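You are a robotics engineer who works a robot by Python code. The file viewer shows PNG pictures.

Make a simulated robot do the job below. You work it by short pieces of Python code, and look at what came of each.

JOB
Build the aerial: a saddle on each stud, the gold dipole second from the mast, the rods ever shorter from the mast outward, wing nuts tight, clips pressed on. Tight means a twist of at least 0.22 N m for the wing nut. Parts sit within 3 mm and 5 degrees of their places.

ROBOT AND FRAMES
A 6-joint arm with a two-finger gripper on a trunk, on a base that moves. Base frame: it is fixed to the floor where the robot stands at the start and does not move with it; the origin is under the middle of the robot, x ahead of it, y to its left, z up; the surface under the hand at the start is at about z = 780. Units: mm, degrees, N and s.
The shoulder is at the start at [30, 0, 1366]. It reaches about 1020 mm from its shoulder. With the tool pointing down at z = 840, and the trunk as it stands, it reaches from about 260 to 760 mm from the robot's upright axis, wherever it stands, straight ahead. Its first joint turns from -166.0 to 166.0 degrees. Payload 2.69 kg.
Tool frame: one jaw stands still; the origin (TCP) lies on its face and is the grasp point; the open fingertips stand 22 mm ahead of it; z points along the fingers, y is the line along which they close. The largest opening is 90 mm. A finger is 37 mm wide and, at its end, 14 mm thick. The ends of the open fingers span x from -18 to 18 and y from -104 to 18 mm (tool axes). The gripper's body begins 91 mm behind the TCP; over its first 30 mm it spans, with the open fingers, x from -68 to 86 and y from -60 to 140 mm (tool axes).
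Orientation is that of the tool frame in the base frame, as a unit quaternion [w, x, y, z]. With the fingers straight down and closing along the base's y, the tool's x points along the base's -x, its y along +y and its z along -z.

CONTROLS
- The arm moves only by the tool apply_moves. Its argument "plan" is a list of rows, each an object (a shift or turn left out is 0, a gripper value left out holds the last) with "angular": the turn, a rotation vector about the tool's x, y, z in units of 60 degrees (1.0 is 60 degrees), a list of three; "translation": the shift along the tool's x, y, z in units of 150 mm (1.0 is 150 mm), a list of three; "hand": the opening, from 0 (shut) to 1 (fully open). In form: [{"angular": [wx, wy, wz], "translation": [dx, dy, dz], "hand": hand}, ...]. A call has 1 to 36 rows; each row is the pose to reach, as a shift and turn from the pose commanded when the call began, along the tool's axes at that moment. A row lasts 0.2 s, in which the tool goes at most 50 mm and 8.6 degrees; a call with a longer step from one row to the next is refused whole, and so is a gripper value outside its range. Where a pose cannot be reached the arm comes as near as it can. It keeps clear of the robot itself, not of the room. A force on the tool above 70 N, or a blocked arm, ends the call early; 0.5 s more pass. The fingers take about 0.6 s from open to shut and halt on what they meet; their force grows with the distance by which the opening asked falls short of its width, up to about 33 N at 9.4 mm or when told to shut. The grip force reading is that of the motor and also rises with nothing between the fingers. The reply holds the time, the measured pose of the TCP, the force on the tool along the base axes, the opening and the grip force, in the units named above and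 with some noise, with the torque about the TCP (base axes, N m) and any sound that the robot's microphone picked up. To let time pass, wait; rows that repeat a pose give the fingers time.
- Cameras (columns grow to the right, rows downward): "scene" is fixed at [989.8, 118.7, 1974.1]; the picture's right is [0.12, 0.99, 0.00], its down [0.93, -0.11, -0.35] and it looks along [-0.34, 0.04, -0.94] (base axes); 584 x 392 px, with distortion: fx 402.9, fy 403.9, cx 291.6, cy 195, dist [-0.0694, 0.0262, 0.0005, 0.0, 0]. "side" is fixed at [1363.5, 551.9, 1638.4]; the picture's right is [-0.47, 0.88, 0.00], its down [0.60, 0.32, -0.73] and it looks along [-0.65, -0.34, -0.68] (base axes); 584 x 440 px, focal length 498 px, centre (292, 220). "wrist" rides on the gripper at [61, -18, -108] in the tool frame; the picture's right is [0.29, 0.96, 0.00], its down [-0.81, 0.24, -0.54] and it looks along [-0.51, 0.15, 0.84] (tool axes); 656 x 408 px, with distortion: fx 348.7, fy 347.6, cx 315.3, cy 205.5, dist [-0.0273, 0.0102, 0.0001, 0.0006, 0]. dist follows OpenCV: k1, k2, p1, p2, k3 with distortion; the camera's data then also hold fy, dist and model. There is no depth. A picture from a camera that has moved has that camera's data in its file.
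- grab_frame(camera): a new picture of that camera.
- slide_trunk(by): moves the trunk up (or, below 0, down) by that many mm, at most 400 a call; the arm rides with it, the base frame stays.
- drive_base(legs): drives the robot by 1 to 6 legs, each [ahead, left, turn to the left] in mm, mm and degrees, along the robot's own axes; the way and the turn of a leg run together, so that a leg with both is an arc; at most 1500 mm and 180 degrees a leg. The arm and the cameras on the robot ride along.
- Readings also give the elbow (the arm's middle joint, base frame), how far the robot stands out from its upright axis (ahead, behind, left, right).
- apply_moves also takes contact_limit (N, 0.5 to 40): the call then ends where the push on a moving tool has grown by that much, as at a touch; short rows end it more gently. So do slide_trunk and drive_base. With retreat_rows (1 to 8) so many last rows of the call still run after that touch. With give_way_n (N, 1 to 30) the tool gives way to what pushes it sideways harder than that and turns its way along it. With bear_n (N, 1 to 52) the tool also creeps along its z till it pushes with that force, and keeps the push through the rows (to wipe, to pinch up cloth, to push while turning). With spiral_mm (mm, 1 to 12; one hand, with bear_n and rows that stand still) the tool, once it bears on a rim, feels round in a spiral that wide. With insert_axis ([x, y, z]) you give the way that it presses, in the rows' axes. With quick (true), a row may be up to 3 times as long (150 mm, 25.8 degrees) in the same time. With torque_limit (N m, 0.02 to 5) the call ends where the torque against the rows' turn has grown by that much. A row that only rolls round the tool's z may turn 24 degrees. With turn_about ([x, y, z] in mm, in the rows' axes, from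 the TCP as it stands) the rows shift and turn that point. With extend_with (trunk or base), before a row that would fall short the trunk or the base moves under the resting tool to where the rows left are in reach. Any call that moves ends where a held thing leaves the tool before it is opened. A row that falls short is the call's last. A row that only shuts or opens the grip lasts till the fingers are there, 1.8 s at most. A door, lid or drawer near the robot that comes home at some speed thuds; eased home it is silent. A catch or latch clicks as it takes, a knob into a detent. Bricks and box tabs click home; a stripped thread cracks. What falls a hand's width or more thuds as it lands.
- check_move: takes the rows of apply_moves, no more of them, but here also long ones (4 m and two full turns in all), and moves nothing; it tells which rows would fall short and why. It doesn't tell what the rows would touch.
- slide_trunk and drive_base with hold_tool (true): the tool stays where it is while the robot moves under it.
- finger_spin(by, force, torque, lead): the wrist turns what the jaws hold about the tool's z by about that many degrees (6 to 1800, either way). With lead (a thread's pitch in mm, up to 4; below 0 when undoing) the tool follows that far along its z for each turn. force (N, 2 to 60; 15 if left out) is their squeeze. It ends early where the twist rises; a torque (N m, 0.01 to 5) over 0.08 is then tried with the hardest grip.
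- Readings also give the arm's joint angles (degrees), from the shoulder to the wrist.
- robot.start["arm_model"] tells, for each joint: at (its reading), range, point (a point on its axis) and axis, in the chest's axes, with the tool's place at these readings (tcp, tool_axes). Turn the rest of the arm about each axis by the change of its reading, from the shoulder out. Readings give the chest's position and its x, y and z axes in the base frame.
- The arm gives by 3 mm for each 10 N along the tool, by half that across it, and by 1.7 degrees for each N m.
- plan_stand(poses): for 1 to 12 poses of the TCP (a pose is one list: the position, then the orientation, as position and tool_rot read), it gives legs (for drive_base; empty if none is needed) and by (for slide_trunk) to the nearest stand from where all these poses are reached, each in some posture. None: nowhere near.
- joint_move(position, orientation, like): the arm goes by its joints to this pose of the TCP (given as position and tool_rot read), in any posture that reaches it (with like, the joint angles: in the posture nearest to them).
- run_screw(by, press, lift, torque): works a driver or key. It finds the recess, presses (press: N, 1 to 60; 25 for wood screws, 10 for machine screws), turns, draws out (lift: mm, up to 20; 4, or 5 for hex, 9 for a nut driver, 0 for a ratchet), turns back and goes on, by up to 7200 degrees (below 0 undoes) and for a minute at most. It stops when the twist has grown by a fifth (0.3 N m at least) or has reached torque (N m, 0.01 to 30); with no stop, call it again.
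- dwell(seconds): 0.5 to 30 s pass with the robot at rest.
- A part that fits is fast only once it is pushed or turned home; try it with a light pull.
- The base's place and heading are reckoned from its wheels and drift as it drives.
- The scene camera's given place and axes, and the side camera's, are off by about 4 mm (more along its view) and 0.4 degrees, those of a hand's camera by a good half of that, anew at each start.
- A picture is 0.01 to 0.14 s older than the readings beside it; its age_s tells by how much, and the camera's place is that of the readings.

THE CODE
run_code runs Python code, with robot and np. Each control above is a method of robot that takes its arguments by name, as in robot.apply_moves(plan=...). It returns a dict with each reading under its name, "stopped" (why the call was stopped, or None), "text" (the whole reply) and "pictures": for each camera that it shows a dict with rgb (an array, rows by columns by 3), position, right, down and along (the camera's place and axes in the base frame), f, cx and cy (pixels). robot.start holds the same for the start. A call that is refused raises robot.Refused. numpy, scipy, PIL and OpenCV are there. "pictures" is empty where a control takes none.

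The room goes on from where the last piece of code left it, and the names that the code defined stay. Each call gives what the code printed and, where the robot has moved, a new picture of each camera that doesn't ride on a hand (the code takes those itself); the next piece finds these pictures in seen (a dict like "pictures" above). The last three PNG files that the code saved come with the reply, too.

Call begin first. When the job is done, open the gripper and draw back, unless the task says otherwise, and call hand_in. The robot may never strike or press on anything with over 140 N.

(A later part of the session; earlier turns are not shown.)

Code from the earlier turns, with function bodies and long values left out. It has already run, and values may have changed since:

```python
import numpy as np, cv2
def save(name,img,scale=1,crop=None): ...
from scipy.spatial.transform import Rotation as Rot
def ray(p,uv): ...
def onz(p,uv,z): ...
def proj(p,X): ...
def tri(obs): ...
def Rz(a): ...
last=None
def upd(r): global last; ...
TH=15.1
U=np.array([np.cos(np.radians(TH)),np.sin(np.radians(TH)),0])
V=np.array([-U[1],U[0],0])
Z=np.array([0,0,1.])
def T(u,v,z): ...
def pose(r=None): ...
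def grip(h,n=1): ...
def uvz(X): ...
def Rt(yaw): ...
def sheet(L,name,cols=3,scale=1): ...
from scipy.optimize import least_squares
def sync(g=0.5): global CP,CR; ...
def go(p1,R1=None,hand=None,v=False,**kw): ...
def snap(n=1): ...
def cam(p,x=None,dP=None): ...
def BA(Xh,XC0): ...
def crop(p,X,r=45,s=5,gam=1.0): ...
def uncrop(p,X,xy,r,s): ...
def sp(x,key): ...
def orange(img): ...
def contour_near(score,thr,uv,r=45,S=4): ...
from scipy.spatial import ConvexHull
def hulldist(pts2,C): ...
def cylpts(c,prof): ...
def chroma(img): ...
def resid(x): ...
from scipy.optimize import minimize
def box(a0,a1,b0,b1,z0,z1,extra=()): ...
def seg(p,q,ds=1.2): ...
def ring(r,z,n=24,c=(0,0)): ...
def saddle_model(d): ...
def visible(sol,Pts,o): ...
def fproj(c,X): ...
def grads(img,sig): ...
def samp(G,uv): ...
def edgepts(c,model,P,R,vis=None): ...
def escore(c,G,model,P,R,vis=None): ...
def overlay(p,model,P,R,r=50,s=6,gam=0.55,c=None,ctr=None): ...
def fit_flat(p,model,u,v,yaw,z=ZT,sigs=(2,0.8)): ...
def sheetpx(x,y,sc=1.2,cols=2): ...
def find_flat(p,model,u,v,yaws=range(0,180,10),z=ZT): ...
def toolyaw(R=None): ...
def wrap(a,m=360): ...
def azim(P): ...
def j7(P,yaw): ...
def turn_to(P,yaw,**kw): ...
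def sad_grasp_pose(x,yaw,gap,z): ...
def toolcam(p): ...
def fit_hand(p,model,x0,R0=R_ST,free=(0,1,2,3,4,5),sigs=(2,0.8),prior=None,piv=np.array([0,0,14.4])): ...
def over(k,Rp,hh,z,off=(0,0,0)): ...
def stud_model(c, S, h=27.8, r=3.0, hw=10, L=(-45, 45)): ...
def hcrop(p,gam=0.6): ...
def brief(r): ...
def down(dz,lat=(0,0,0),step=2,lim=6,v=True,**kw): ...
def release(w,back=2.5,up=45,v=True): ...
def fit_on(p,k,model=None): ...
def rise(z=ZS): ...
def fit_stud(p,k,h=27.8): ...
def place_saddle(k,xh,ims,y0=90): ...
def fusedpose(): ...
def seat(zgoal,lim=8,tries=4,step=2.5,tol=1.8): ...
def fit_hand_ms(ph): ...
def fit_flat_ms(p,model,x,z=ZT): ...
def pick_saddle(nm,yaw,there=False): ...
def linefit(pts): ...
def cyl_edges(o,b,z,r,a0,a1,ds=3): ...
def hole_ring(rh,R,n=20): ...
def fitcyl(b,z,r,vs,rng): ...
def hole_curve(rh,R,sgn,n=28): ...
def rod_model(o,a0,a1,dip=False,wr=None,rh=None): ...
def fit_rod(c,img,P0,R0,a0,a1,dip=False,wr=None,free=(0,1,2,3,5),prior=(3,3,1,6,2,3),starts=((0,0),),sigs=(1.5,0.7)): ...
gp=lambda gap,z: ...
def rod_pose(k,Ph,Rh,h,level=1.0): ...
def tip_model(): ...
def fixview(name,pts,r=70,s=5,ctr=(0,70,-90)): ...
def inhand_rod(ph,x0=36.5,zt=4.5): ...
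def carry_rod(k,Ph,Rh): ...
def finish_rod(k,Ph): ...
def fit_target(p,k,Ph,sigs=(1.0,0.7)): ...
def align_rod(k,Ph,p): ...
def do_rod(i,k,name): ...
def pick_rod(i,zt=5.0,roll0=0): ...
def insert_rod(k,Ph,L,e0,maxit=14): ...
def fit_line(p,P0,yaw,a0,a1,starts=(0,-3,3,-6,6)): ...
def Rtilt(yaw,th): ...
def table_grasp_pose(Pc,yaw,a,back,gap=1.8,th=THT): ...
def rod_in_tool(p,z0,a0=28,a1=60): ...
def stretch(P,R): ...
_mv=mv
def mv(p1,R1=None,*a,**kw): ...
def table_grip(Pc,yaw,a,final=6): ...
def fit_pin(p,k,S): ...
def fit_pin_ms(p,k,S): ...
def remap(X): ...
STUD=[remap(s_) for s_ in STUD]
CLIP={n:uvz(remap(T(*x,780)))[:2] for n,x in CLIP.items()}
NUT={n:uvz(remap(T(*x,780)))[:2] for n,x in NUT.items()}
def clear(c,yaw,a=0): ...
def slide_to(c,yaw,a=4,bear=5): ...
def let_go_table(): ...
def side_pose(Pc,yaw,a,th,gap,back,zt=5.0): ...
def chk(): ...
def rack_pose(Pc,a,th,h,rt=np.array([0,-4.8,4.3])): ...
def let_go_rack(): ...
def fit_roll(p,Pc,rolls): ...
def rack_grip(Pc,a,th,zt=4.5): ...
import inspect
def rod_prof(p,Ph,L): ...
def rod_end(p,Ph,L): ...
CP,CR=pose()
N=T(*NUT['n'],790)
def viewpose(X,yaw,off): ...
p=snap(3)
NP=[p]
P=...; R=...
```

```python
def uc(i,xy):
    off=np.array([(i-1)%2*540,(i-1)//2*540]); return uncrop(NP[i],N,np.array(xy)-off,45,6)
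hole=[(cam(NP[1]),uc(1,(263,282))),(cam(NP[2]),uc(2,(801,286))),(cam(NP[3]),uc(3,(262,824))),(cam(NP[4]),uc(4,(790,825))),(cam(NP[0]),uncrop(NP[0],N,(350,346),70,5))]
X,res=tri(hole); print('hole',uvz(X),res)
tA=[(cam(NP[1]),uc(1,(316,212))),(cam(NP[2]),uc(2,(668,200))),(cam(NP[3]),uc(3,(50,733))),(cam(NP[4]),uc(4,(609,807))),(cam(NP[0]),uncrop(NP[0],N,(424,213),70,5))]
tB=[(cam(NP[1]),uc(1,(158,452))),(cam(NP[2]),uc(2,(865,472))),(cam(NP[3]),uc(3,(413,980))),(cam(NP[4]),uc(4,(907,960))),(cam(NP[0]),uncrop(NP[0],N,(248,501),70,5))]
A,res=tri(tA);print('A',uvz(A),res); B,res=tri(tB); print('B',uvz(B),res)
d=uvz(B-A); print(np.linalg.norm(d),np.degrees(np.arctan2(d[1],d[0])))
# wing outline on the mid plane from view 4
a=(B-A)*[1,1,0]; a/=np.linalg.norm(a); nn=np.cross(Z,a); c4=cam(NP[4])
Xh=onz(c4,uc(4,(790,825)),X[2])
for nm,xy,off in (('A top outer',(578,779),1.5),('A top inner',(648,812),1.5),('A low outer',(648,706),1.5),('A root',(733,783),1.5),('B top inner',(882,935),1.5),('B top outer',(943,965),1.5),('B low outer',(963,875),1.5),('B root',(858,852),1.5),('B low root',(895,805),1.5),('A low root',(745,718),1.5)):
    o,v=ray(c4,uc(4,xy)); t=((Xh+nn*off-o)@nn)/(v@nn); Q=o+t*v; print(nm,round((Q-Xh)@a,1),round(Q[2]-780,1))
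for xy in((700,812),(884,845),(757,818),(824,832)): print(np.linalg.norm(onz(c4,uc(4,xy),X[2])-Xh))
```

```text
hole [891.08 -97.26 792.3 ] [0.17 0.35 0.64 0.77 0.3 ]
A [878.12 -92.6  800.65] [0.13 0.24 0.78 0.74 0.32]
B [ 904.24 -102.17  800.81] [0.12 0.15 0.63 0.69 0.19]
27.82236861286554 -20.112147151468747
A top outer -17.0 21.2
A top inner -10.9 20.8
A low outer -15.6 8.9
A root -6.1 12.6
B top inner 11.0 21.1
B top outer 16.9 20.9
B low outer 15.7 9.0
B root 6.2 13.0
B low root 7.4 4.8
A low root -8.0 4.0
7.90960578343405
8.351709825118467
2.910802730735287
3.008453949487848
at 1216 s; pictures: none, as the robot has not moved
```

```python
def nut_model(rh=8,hh=12,t=1.5,H=21,r0=6,r1=11,r2=17,r3=15.6,z3=9,z4=4.5,ro=3,cam_local=None):
    a=np.linspace(0,2*np.pi,32,endpoint=False)
    sol=[np.vstack([np.c_[np.cos(a),np.sin(a),0*a,0*a-(rh-0.05)],[[0,0,-1,0],[0,0,1,-hh]]])]
    E=[ring(rh,hh,40),ring(ro,hh,16),ring(rh,0,40)]
    for s in(1,-1):
        poly=[(r0,hh),(r1,H),(r2,H),(r3,z3),(rh,z4)]
        pts=np.array([(s*r,y,z) for r,z in poly for y in(t,-t)],float)
        sol.append(ConvexHull(pts).equations)
        for y in(t,-t):
            for (ra,za),(rb,zb) in zip(poly[:-1],poly[1:]): E.append(seg((s*ra,y,za),(s*rb,y,zb),1.2))
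        for r,z in poly[:4]: E.append(seg((s*r,-t,z),(s*r,t,z),1.2))
    return sol,np.vstack(E)
NM=nut_model()
def fitviews(pics,P0,yaw0):
    names=dict(rh=8,hh=12,t=1.5,H=21,r0=6,r1=11,r2=17,r3=15.6,z3=9,z4=4.5,ro=3)
    out=[]
    for p in pics:
        c=cam(p); x=np.zeros(3)
        for sig in(1.5,0.8):
            G=grads(p['rgb'],sig)
            x=minimize(lambda x:-escore(c,G,NM,P0+T(x[0],x[1],0),Rz(TH+yaw0+3*x[2])),x,method='Nelder-Mead',options=dict(initial_simplex=np.vstack([x,x+np.eye(3)*0.5*sig]),xatol=0.02,fatol=1e-4)).x
        print(x); out.append(overlay(p,NM,P0+T(x[0],x[1],0),Rz(TH+yaw0+3*x[2]),45,6,0.7))
    return out
ims=fitviews(NP,T(891.1,-97.3,779.9),-20.1)
sheet(ims[1:],'a.png',2)
```

```text
[-0.19 -0.15 -0.01]
[ 0.25 -0.17  0.12]
[ 0.36 -0.05 -0.03]
[ 0.58 -0.19  0.07]
[-0.75 -0.11 -0.12]
at 1216 s; pictures: a.png
```

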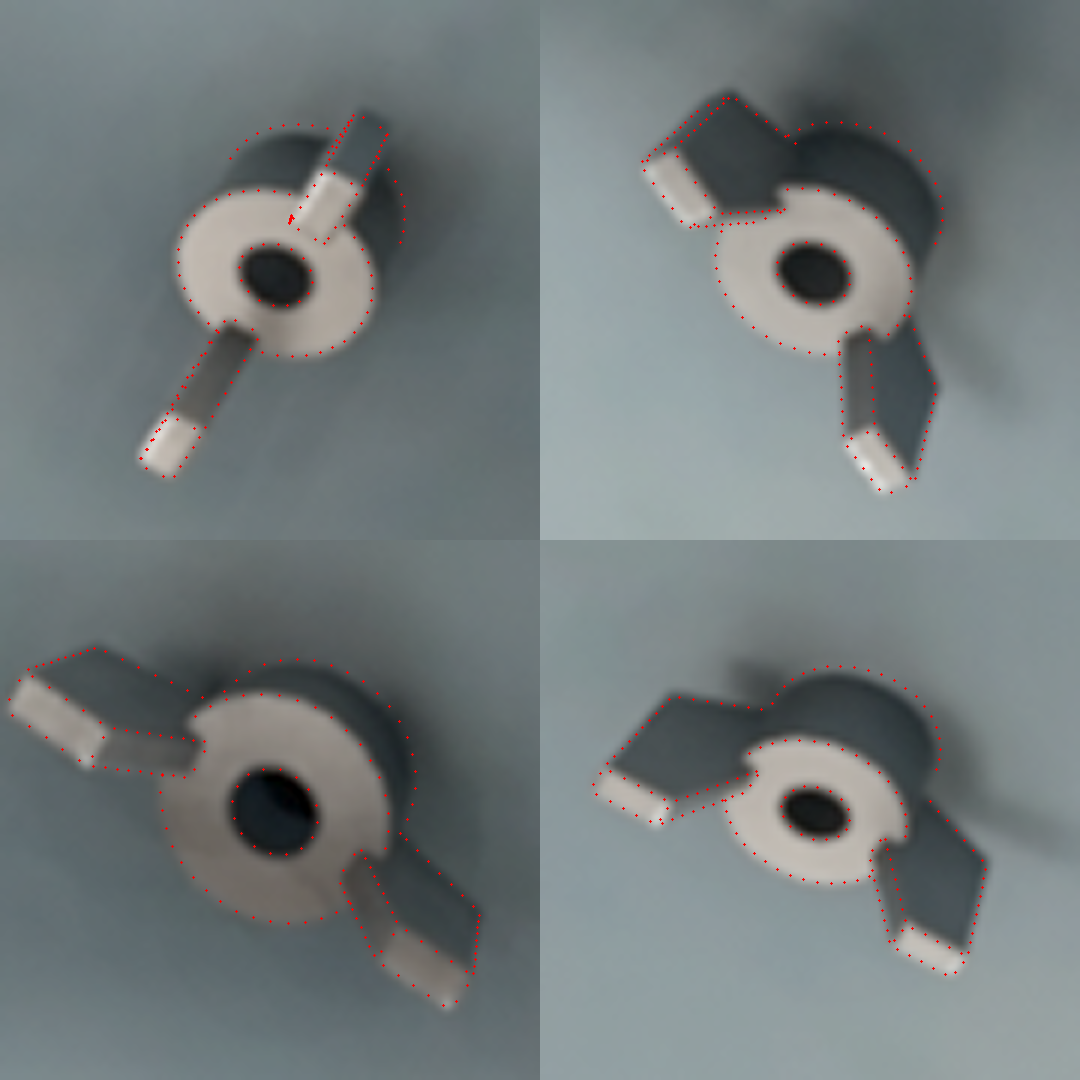

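```python
rise(880)
RP=[]
for X,yaw,off in ((T(660,-210,800),-90,(0,-40,75)),(T(660,-210,800),-30,(-40,-45,70)),(T(*NUT['m'],790),-30,(0,-40,60))):
    P,R=viewpose(X,yaw,off); print(uvz(P),stretch(P,R))
    go(P*[1,1,0]+Z*max(P[2],890),R); go(P,R); RP.append(snap(3))
save('a.png',RP[0]['rgb']);save('b.png',RP[1]['rgb']);save('c.png',RP[2]['rgb'])
```

```text
[ 700. -210.  875.] 595.3802561627554
[ 647.86 -151.03  870.  ] 525.5908665580031
[ 773.17 -315.93  850.  ] 722.2100571209186
at 1229 s; pictures: scene, side, a.png, b.png, c.png
```

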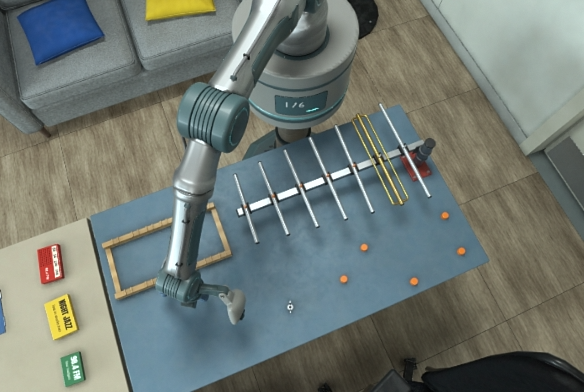

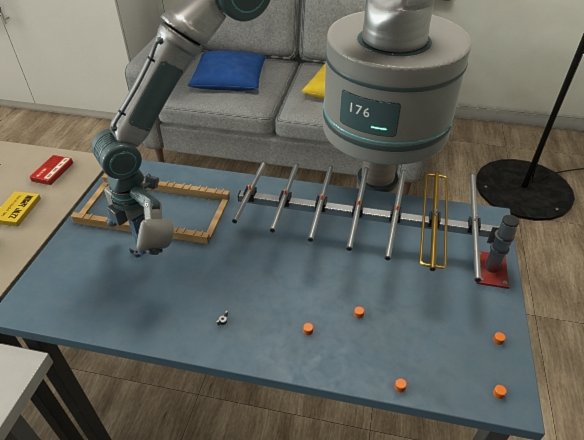

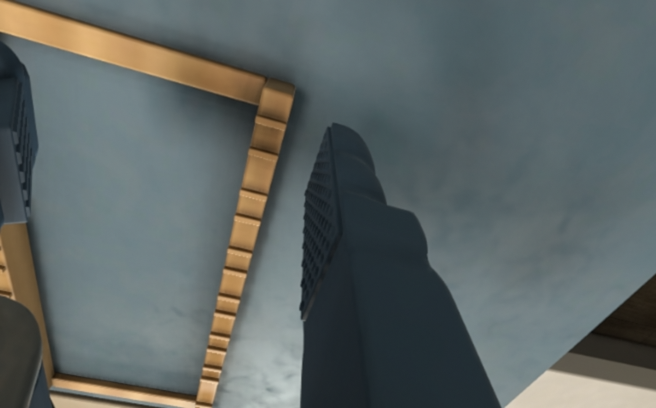

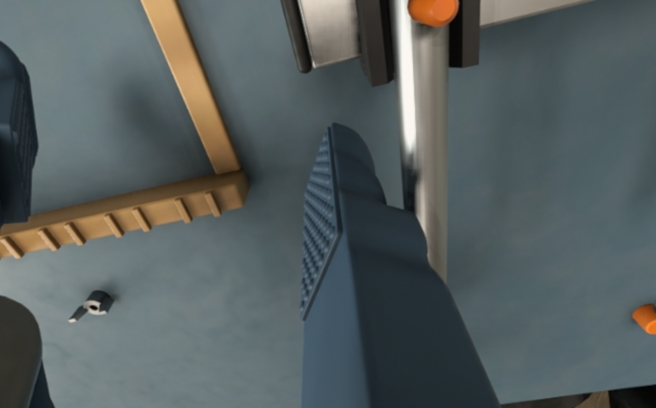

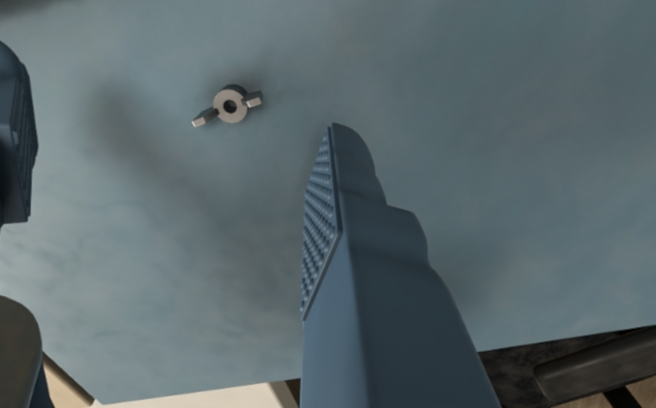

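```python
p=RP[1]; c=cam(p)
print('pose',uvz(p['P']),'cmd',uvz(p['CP']))
# rod axis in tool frame
for du in (30,45,60,75,90):
    X=STUD[0]+T(du,0,10.4); print(du,(p['R'].T@(X-p['P'])).round(1))
im=p['rgb'].copy()
for q in fproj(c,STUD[0]+np.array([T(du,0,10.4) for du in range(-10,105,5)])): cv2.circle(im,(int(q[0]),int(q[1])),1,(255,0,0),-1)
save('a.png',im)
# rack end bar
c0=cam(RP[0])
for nm,a,b in (('bar/rail outer corner',(267,78),(242,169)),('bar/rail inner',(258,103),(216,174)),('rail outer corner',(294,87),(243,206))):
    X,res=tri([(c0,a),(c,b)]); print(nm,uvz(X),res)
save('b.png',np.hstack([cv2.resize(RP[0]['rgb'][0:160,140:320],None,fx=4,fy=4,interpolation=cv2.INTER_CUBIC),cv2.resize(RP[1]['rgb'][70:230,110:290],None,fx=4,fy=4,interpolation=cv2.INTER_CUBIC)]))
```

```text
pose [ 646.91 -150.88  869.67] cmd [ 647.25 -150.86  869.9 ]
30 [ 34.1  19.5 -21.1]
45 [ 21.1  26.9 -21.2]
60 [  8.1  34.4 -21.3]
75 [ -4.9  41.9 -21.4]
90 [-17.9  49.4 -21.5]
bar/rail outer corner [ 670.78 -201.19  786.85] [0.27 0.27]
bar/rail inner [ 669.04 -215.68  789.95] [0.5 0.5]
rail outer corner [ 685.15 -199.16  806.9 ] [2.34 2.34]
at 1229 s; pictures: a.png, b.png
```

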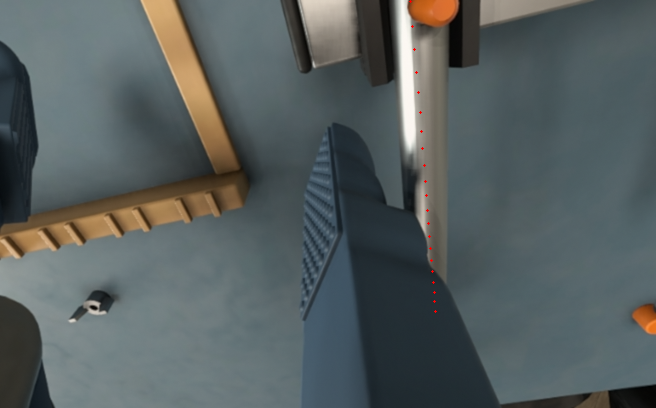

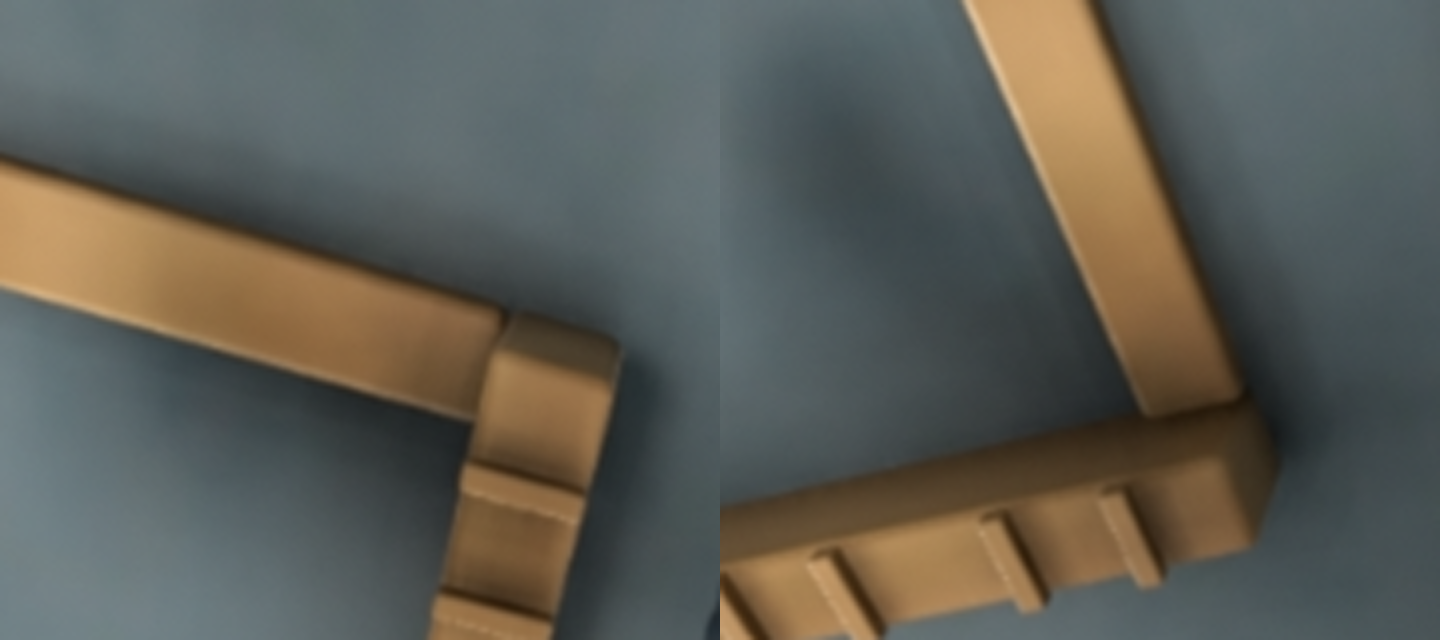

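```python
LEN=[215,235,255,275,295,315,335]
def obstacles():
    O=[]
    for k in range(7):
        c=STUD[k]+Z*10.4
        O.append((c-U*LEN[k]/2,c+U*LEN[k]/2,6 if k!=5 else 28)); O.append((STUD[k],STUD[k]+Z*24,17))
    O.append((STUD[0]-V*35-Z*10,STUD[6]+V*50-Z*10,14)); O.append((T(623,453,780),T(623,453,915),22))
    return O
def grip_pts(w):
    Pts=[]
    for z in np.arange(22,-92,-8.):
        th=20 if z>0 else 20+min(25,-z*0.45)
        for x in(-18.5,0,18.5):
            for y in(0,th/2,th): Pts.append((x,y,z))
            if z<=17:
                for y in(-w,-w-18,-w-36): Pts.append((x,y,z))
    for x in np.linspace(-68,86,9):
        for y in np.linspace(-60,140,11): Pts.append((x,y,-91))
    return np.array(Pts)
def clearance(P,R,w):
    X=P+grip_pts(w)@R.T; best=1e9
    for a,b,r in obstacles():
        t=np.clip((X-a)@(b-a)/((b-a)@(b-a)),0,1); best=min(best,(np.linalg.norm(X-a-t[:,None]*(b-a),axis=1)-r).min())
    return best
GUARD=True
def mv(p1,R1=None,hand=None,*a,**kw):
    R1_=CR if R1 is None else R1
    s=stretch(p1,R1_)
    if s>768: raise RuntimeError('too stretched %.0f'%s)
    if GUARD:
        w=max(last['width'],0 if hand is None else hand*90); rv=Rot.from_matrix(CR.T@R1_).as_rotvec()
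        n=int(max(np.linalg.norm(p1-CP)/8,np.linalg.norm(rv)*12,1))+1
        cl=min(clearance(CP+(p1-CP)*t,CR@Rot.from_rotvec(rv*t).as_matrix(),w) for t in np.linspace(0,1,n+1)[1:])
        if cl<8: raise RuntimeError('too near the aerial %.0f'%cl)
    return _mv(p1,R1,hand,*a,**kw)
print('clearance of that view',clearance(RP[1]['P'],RP[1]['R'],90))
p=RP[2]; c=cam(p)
a=uvz(onz(c,(198,123),801)); b=uvz(onz(c,(254,102),801)); h=uvz(onz(c,(230,106),792)); print(a,b,h)
ph=np.degrees(np.arctan2(*(b-a)[1::-1]))
xm,sc=fit_flat_ms(p,NM,(h[0],h[1],ph),z=779.9); print(xm,sc)
save('a.png',overlay(p,NM,T(xm[0],xm[1],779.9),Rz(TH+xm[2]),45,6,0.7))
```

```text
clearance of that view -2.8105262254460563
[ 755.89 -366.23  801.  ] [ 752.75 -337.87  801.  ] [ 754.02 -351.69  792.  ]
[ 754.08 -352.04   95.51] 6.875561705293112
at 1229 s; pictures: a.png
```

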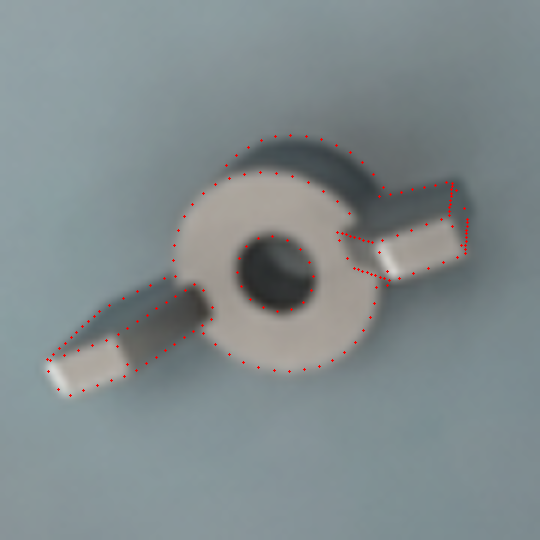

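```python
ZN=779.9
def nutpose(x,yaw,th,h,gap=1.5,dx=0):
    R=Rtilt(yaw,th); R0=Rt(yaw)
    E=T(x[0],x[1],ZN+h)+R0[:,1]*(8+11.5*np.tan(np.radians(-th))+gap)-R0[:,0]*dx
    return E-R[:,2]*22,R
yaw=xm[2]-180; TILT=-10
P,R=nutpose(xm,yaw,TILT,28)
go(P+Z*15,R,hand=24/90); go(P,R)
p=snap(3); xm,sc=fit_flat_ms(p,NM,xm,z=ZN); print(xm,sc)
save('a.png',p['rgb']); save('b.png',overlay(p,NM,T(xm[0],xm[1],ZN),Rz(TH+xm[2]),70,5,0.7))
```

```text
[ 755.2  -352.22   95.42] 6.027436250693792
at 1234 s; pictures: scene, side, a.png, b.png
```

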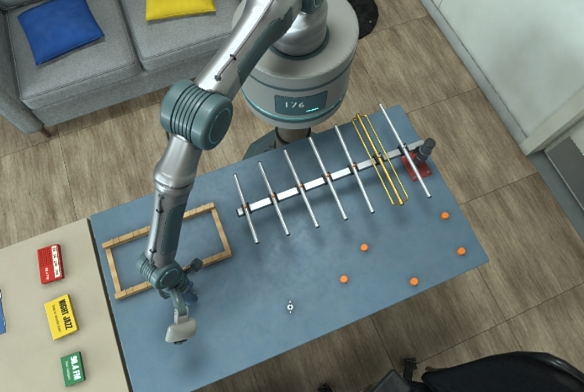

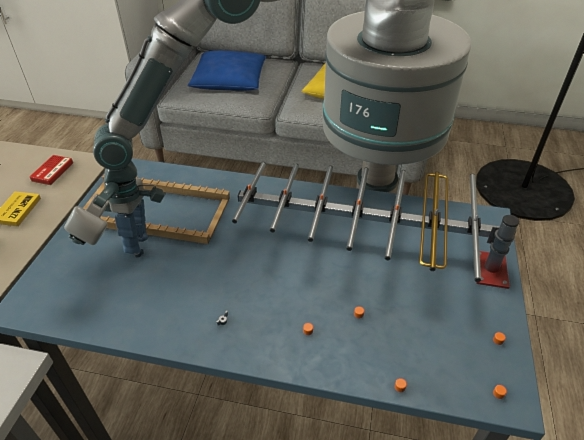

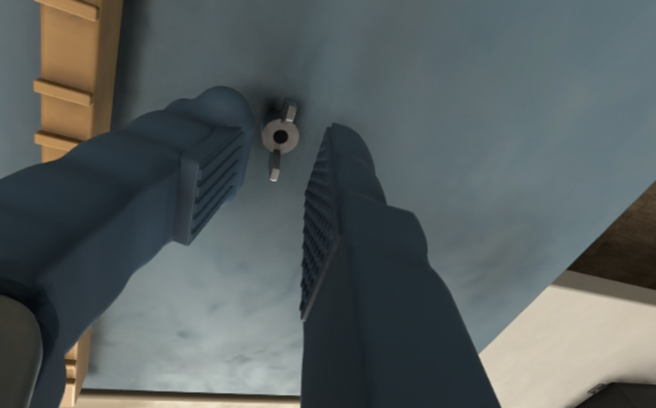

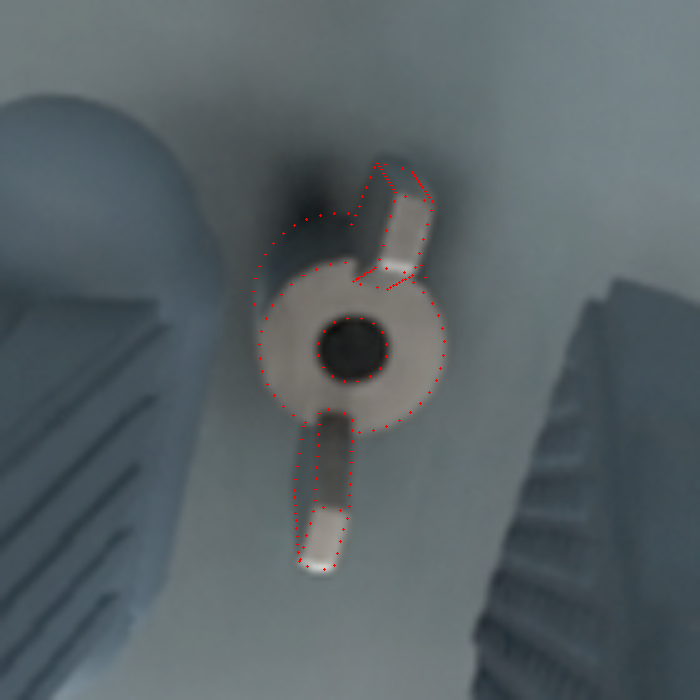

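```python
P,R=nutpose(xm,yaw,TILT,7,gap=2)
r=mv(P,R,step=5,contact_limit=3,v=True); 
p=snap(3); xm,sc=fit_flat_ms(p,NM,xm,z=ZN); print(xm,sc)
P,R=nutpose(xm,yaw,TILT,0,gap=1.5); e=(P-p['P'])*[1,1,0]; print('to go',uvz(e),'z goal',P[2])
r=down(p['P'][2]-P[2]+2,e,step=1.0,lim=2)
p=snap(3); print(brief(last),uvz(p['P']))
xm2,sc=fit_flat_ms(p,NM,xm,z=ZN); print(xm2,sc); print('hub top in tool',p['R'].T@(T(xm2[0],xm2[1],ZN+12)-p['P']))
save('a.png',p['rgb']); save('b.png',overlay(p,NM,T(xm2[0],xm2[1],ZN),Rz(TH+xm2[2]),70,5,0.7))
```

```text
t=1235.0 uvz=(762.7,-351.7,807.4) Fuvz=(-0.2,-0.3,-0.6) M=[0.01, 0.01, 0.03] w=24.5 g=0.1
[ 755.21 -351.28   95.18] 6.188853198382394
to go [-0.87  0.94  0.  ] z goal 801.5657705662686
t=1237.9 uvz=(762.0,-351.9,802.2) Fuvz=(-0.2,-1.1,-0.4) M=[-0.01, 0.02, -0.01] w=23.6 g=0.1 STOP:stopped in row 9: the force on the tool changed by as much as was aske
t=1238.4 uvz=(760.2,-351.4,801.6) Fuvz=(-0.1,0.6,-0.2) M=[-0.03, 0.04, -0.02] w=24.4 g=0.1 [ 761.12 -350.57  801.6 ]
[ 753.74 -351.2    95.26] 6.196631868855566
hub top in tool [ 0.06 -8.99  8.25]
at 1238 s; pictures: scene, side, a.png, b.png
```

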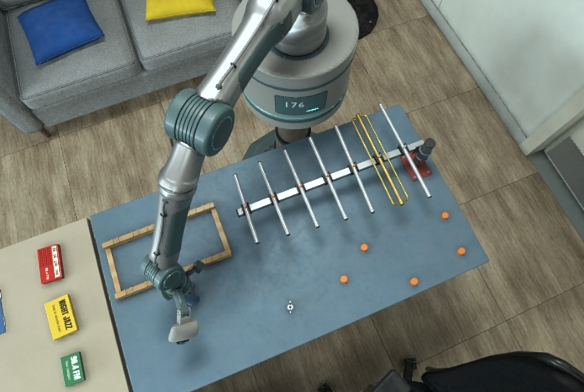

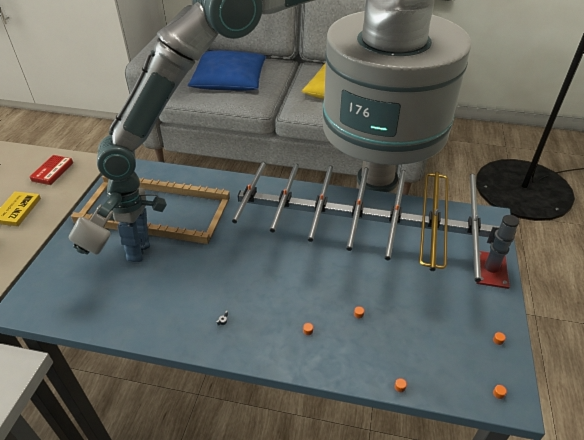

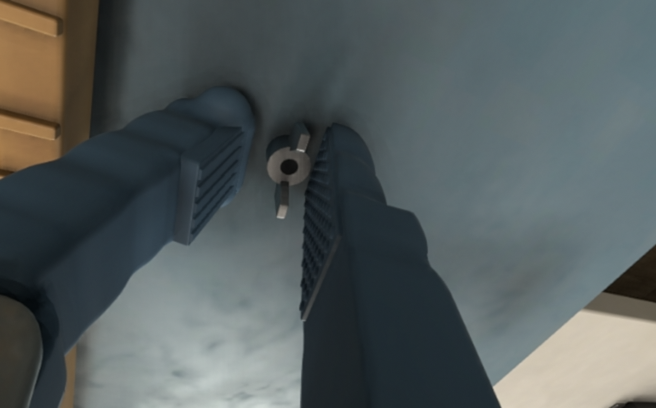

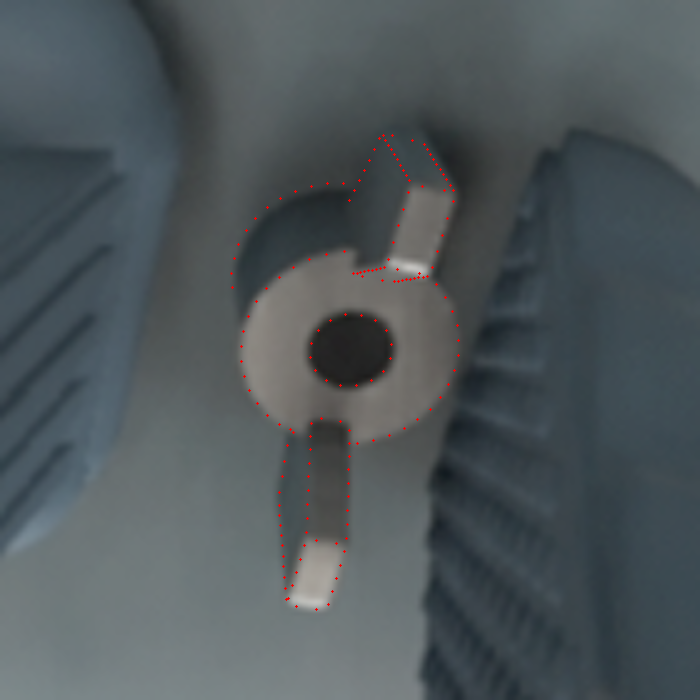

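```python
r=down(0.7,step=0.7,lim=2)
for w in(20,16.5,10.5):
    r=grip(w/90); print(brief(r))
p0=snap(3); print(brief(last))
r=mv(CP+Z*5,step=1.5,v=True)
p=snap(3); print(brief(last))
R_N=np.diag([-1.,1,-1])  # nut upright in a tool that points down
def nut_in_hand(p,x0,free=(0,1,2,3,4,5)):
    best=None
    for dth in(0,-4,4):
        x=np.array(x0,float); x[3]+=dth
        o=fit_hand(p,NM,x,R0=R_N,free=free,sigs=(1.3,0.7),piv=np.array([0,0,12.]))
        if best is None or o[1]>best[1]: best=o
    x,sc,(Pn,Rn)=best
    return x,sc,Pn,Rn,overlay(p,NM,Pn,Rn,55,6,0.7,c=toolcam(p))
x0_,sc,Pn,Rn,im0=nut_in_hand(p0,[0,-8,8.3,10,0,0]); print(x0_,sc)
xh,sc,Pn,Rn,im=nut_in_hand(p,x0_); print(xh,sc)
save('a.png',np.hstack([im0,im])); save('b.png',p['rgb'])
```

```text
t=1239.4 uvz=(760.7,-351.5,801.6) Fuvz=(0.1,-0.9,0.5) M=[0.0, -0.02, 0.0] w=24.4 g=0.0 STOP:stopped in row 2: the force on the tool changed by as much as was aske
t=1240.0 uvz=(760.0,-351.2,801.8) Fuvz=(-0.0,-0.2,0.0) M=[0.0, 0.02, 0.02] w=20.3 g=0.1
t=1240.3 uvz=(760.4,-351.4,802.1) Fuvz=(0.2,-0.2,-0.1) M=[-0.02, 0.01, 0.01] w=16.5 g=0.1
t=1241.0 uvz=(762.2,-352.4,802.3) Fuvz=(-0.2,0.4,0.8) M=[-0.05, 0.03, 0.01] w=14.3 g=13.6
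t=1241.5 uvz=(762.2,-352.4,802.3) Fuvz=(-0.1,-0.3,1.5) M=[-0.01, -0.03, 0.03] w=14.3 g=13.8
t=1242.5 uvz=(762.8,-351.9,807.5) Fuvz=(0.5,-0.2,0.0) M=[-0.01, 0.02, 0.0] w=14.3 g=13.7
t=1243.0 uvz=(762.8,-351.9,807.3) Fuvz=(-0.0,-0.2,-0.2) M=[0.03, 0.01, 0.0] w=14.3 g=14.4
[-0.04 -6.74  8.84 12.57 -2.35  0.45] 6.0362489830579875
[-0.36 -6.78  9.31 12.47 -0.5  -0.02] 5.49037341442041
at 1243 s; pictures: scene, side, a.png, b.png
```

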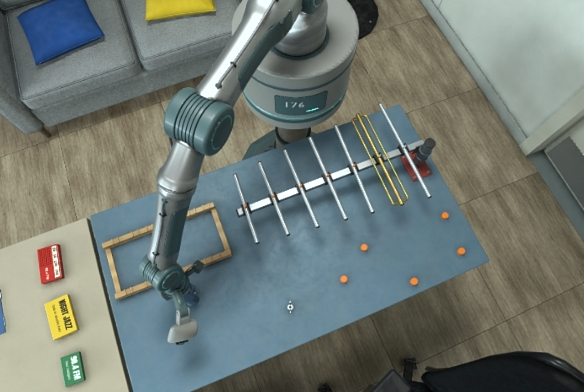

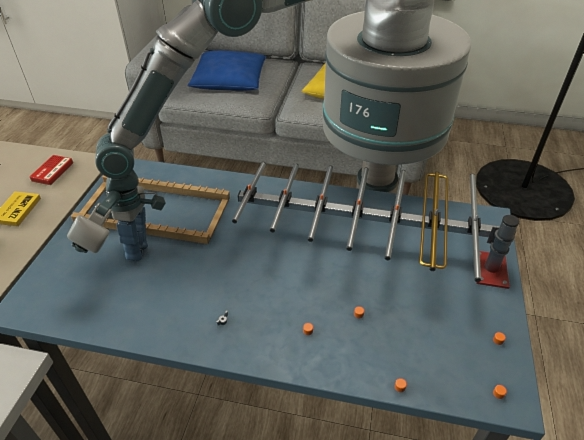

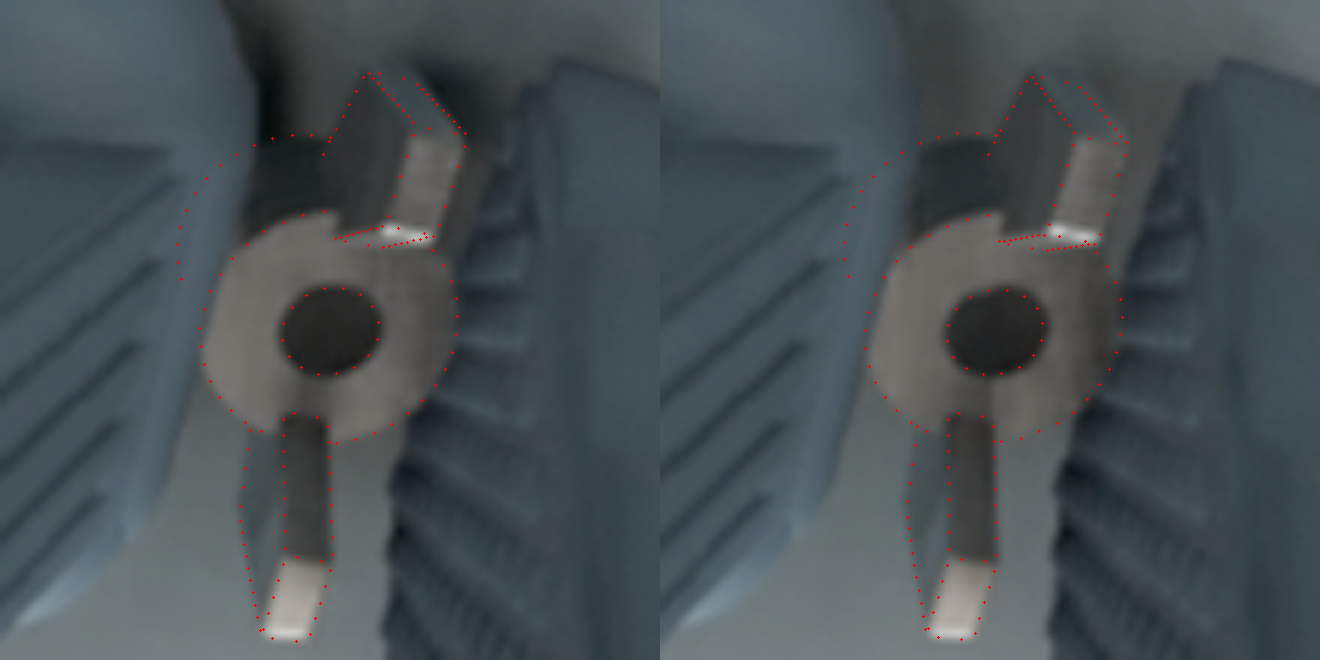

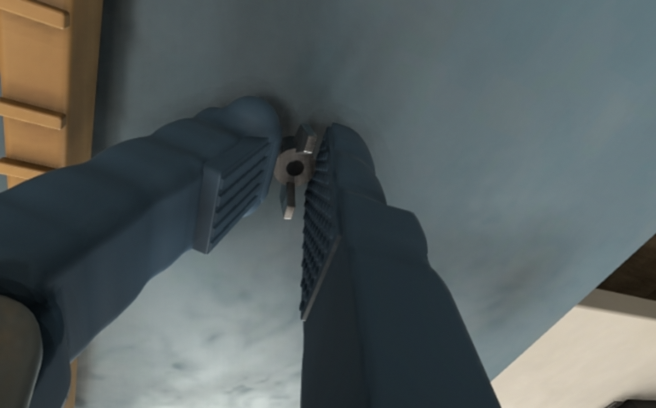

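```python
p1=p
upd(robot.dwell(seconds=3)); p=snap(3)
x2,sc,Pn,Rn,im=nut_in_hand(p,xh); print(x2,sc,brief(last))
# top views of the rail at a few assumed heights
def ortho(p,u0,u1,v0,v1,z,s=5):
    uu,vv=np.meshgrid(np.arange(u0,u1,1/s),np.arange(v0,v1,1/s),indexing='ij')
    X=uu.ravel()[:,None]*U+vv.ravel()[:,None]*V+z*Z
    q=fproj(cam(p),X).astype(np.float32).reshape(*uu.shape,2)
    return cv2.remap(p['rgb'],q[...,0],q[...,1],cv2.INTER_CUBIC)
save('a.png',np.vstack([ortho(q,660,705,-400,-190,803) for q in (RP[0],RP[1],p)]))
```

```text
[-0.34 -6.79  9.23 12.49 -0.53 -0.05] 5.470369488819262 t=1246.5 uvz=(762.8,-351.9,807.4) Fuvz=(-0.3,-0.2,0.2) M=[0.01, 0.02, -0.02] w=14.3 g=13.7
at 1247 s; pictures: scene, side, a.png
```

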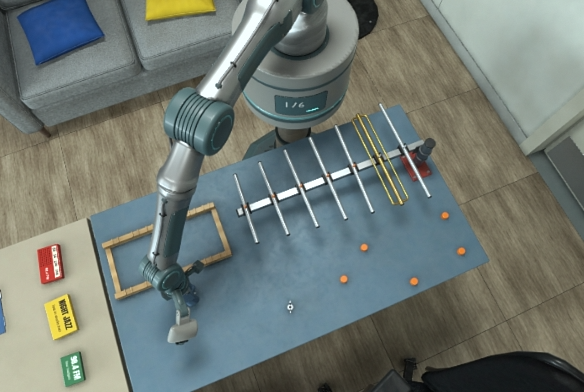

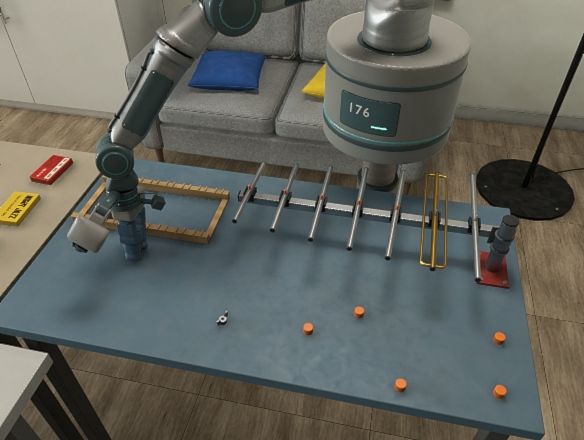

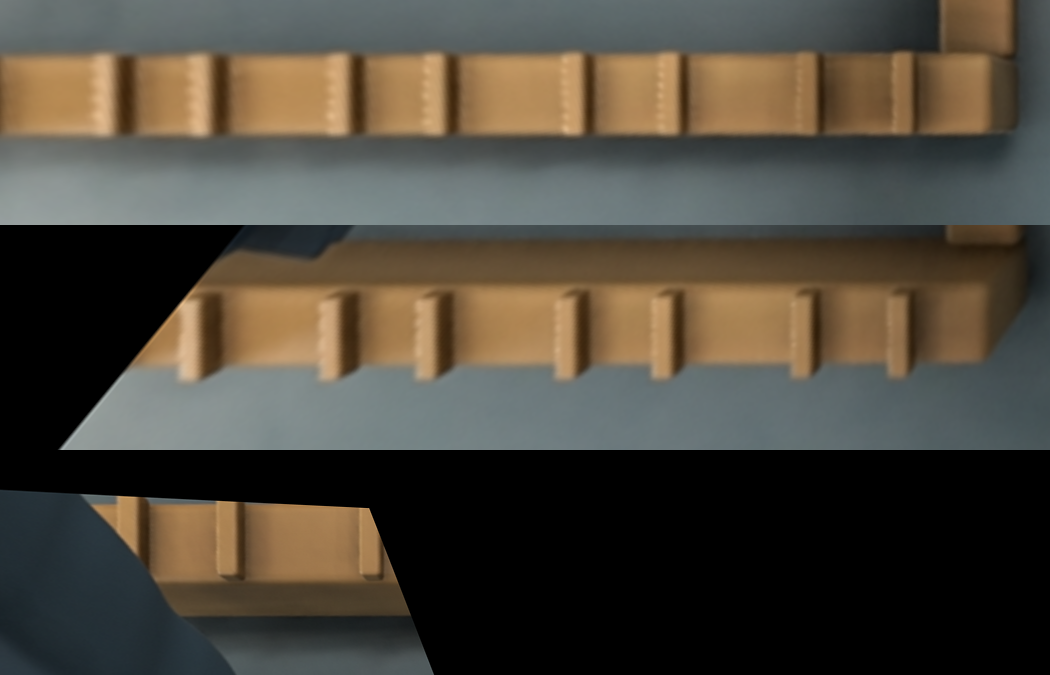

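```python
mv(CP*[1,1,0]+Z*838,step=6)
R=Rtilt(-90,-12.5); Ca=T(*CLIP['a'],797)
P=Ca-R@np.array([25,-10,62.]); print(uvz(P))
mv(T(850,-250,840),R,step=15); r=mv(P*[1,1,0]+Z*max(P[2],840),R,step=15,v=True); sync(0.8)
p=snap(3); CPa=[p]
x2,sc,Pn,Rn,im=nut_in_hand(p,xh); print(x2,sc,brief(last))
save('a.png',p['rgb']); save('b.png',crop(p,Ca,50,6,0.8))
```

```text
[870.73  53.36 859.69]
t=1255.7 uvz=(872.2,53.5,860.1) Fuvz=(-0.2,0.4,0.4) M=[0.02, -0.04, -0.02] w=14.3 g=13.4
[-0.5  -6.73  9.51 13.08 -0.86  0.23] 5.8235849158752835 t=1256.2 uvz=(871.3,54.2,859.7) Fuvz=(-0.0,0.1,0.1) M=[0.04, -0.01, 0.01] w=14.3 g=13.9
at 1256 s; pictures: scene, side, a.png, b.png
```

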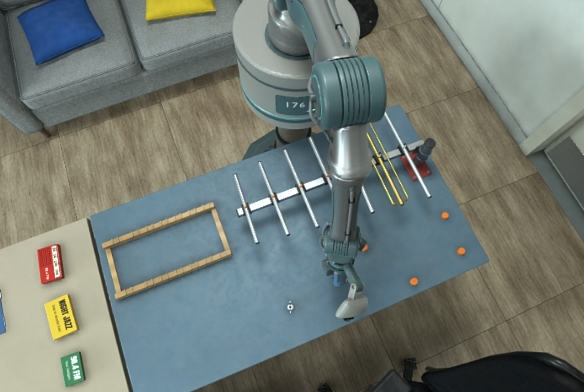

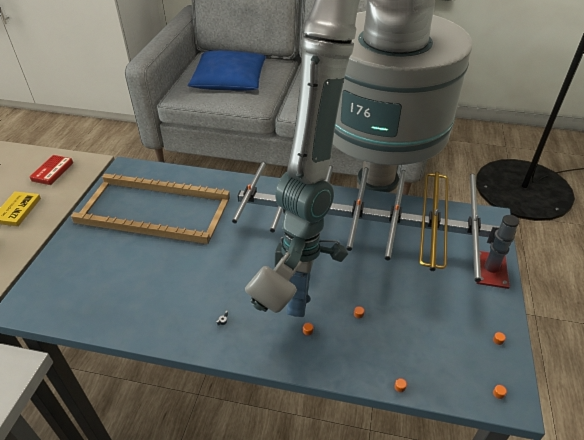

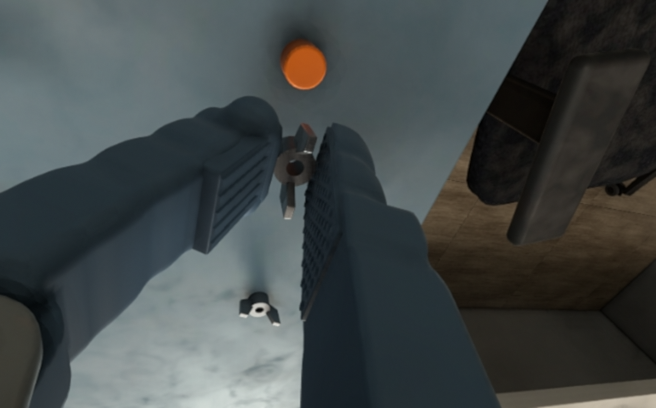

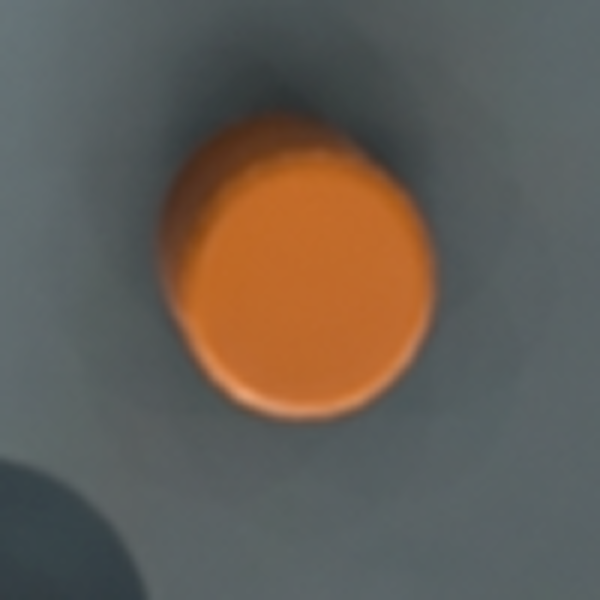

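```python
def clipC(p,X,thr=0.22): return contour_near(chroma(p['rgb']),thr,proj(cam(p),X),50)
views=[NP[0],NP[1],CPa[0]]
Cs=[clipC(q,Ca-Z*8) for q in views]
def clip_pts(c,r,h,ch=1.0,z0=ZN): return cylpts(c,[(r-0.5,z0),(r,z0+0.5),(r,z0+h-ch),(r-ch,z0+h)])
def f(x): return np.concatenate([hulldist(proj(cam(q),clip_pts(T(x[2+2*i],x[3+2*i],0),x[0],x[1])),C) for i,(q,C) in enumerate(zip(views,Cs))])
s=least_squares(f,[11,17]+list(CLIP['a'])*3,loss='soft_l1',f_scale=0.4); print(s.x,np.sqrt(np.mean(s.fun**2)))
ims=[]
for i,q in enumerate(views):
    m=([],np.vstack([ring(s.x[0],0.5,30),ring(s.x[0]-1,s.x[1],30)]))
    ims.append(overlay(q,m,T(s.x[2+2*i],s.x[3+2*i],ZN),np.eye(3),45,5,0.8))
save('a.png',np.hstack(ims))
```

```text
[ 10.18  15.78 875.61  80.4  876.57  79.18 875.23  78.84] 0.3056395260280527
at 1256 s; pictures: a.png
```

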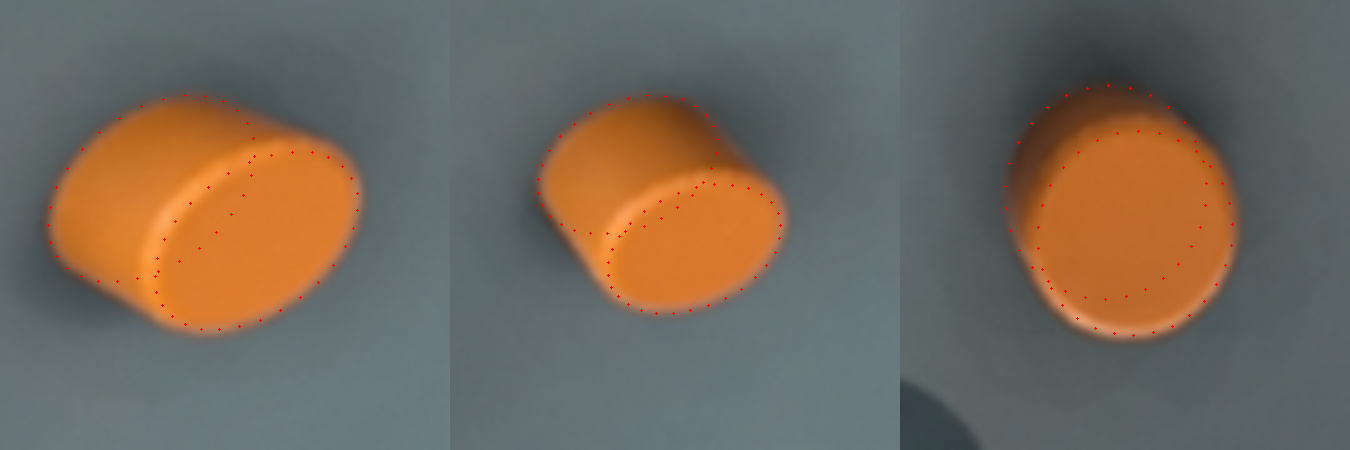

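```python
RC,HC=10.1,15.5
def fit_clip(p,x0,z0=ZN):
    C=clipC(p,T(*x0,z0+8))
    s=least_squares(lambda x:hulldist(proj(cam(p),clip_pts(T(*x,0),RC,HC,z0=z0)),C),x0,loss='soft_l1',f_scale=0.4); return s.x,np.sqrt(np.mean(s.fun**2))
xa=fit_clip(p,CLIP['a'])[0]; print(xa)
xh=x2
R=Rtilt(-90,-12.5)
tgt=T(xa[0]+4.5,xa[1],ZN+HC)
P=tgt-R@Pn
go(P+Z*14-V*22,R)
p=snap(2); xa,e=fit_clip(p,xa); print(xa,e); save('b.png',p['rgb'])
tgt=T(xa[0]+4.5,xa[1],ZN+HC); P=tgt-R@Pn
go(P+Z*5,R)
p=snap(2); print('nut bottom rel. target',uvz(p['P']+p['R']@Pn-tgt))
r=down(6,(tgt-p['P']-p['R']@Pn)*[1,1,0]*0.7,step=0.7,lim=2)
p=snap(3); print(brief(last)); x2,sc,Pn,Rn,im=nut_in_hand(p,xh); print(x2,sc); print('nut bottom rel. target',uvz(p['P']+p['R']@Pn-tgt))
save('a.png',im)
```

```text
[875.3   78.83]
[875.54  78.54] 0.4306766030607762
nut bottom rel. target [0.87 0.64 3.59]
t=1262.7 uvz=(884.8,77.8,817.1) Fuvz=(-0.7,-0.8,0.0) M=[0.01, -0.01, -0.02] w=14.3 g=13.8
t=1263.2 uvz=(884.9,77.8,817.1) Fuvz=(0.4,-0.2,-0.3) M=[-0.02, 0.01, -0.01] w=14.3 g=13.8
[-0.52 -6.78  9.55 13.42 -0.86  0.24] 5.670841602839267
nut bottom rel. target [-0.17 -1.04 -1.02]
at 1263 s; pictures: scene, side, b.png, a.png
```

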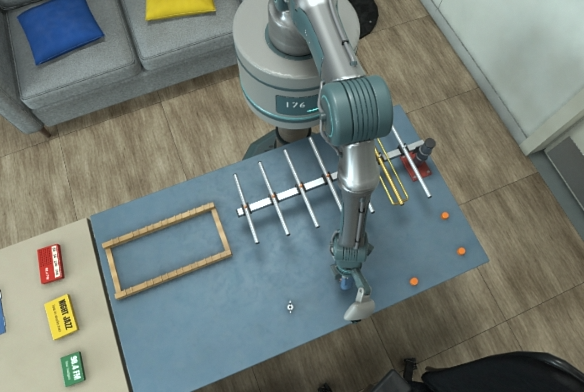

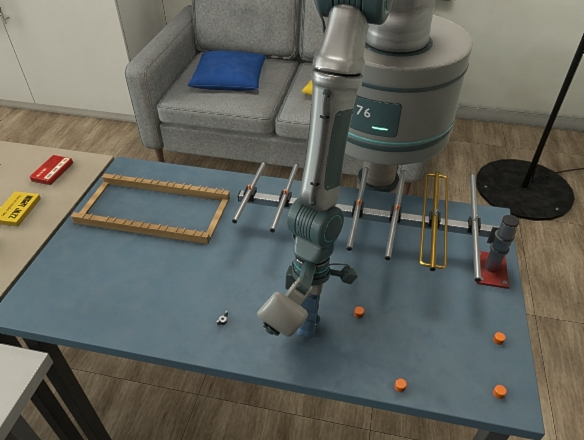

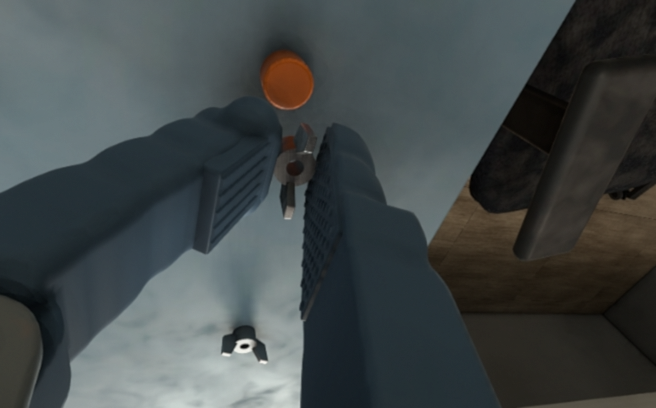

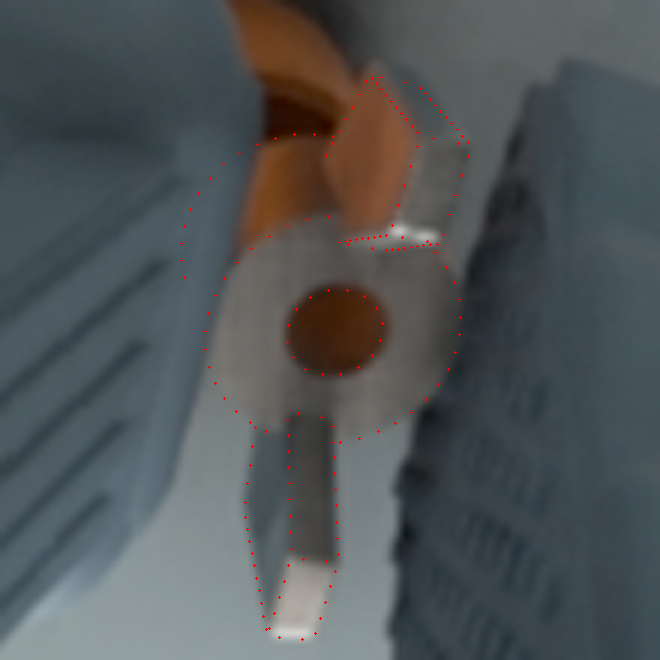

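```python
r=down(3,V*0.6,step=0.5,lim=2)
p=snap(3); print(brief(last)); x2,sc,Pn,Rn,im=nut_in_hand(p,xh); print(x2,sc); print('nut bottom rel. target',uvz(p['P']+p['R']@Pn-tgt))
save('a.png',im)
```

```text
t=1264.4 uvz=(884.5,77.1,817.5) Fuvz=(-0.5,1.1,0.5) M=[0.0, 0.0, -0.04] w=14.3 g=13.4 STOP:stopped in row 3: the force on the tool changed by as much as was aske
t=1264.9 uvz=(884.9,77.4,817.5) Fuvz=(0.1,0.1,1.2) M=[-0.01, -0.05, 0.01] w=14.3 g=13.9
[-0.51 -6.78  9.53 13.4  -0.82  0.22] 5.660993371392594
nut bottom rel. target [-0.08 -0.65 -1.4 ]
at 1265 s; pictures: scene, side, a.png
```

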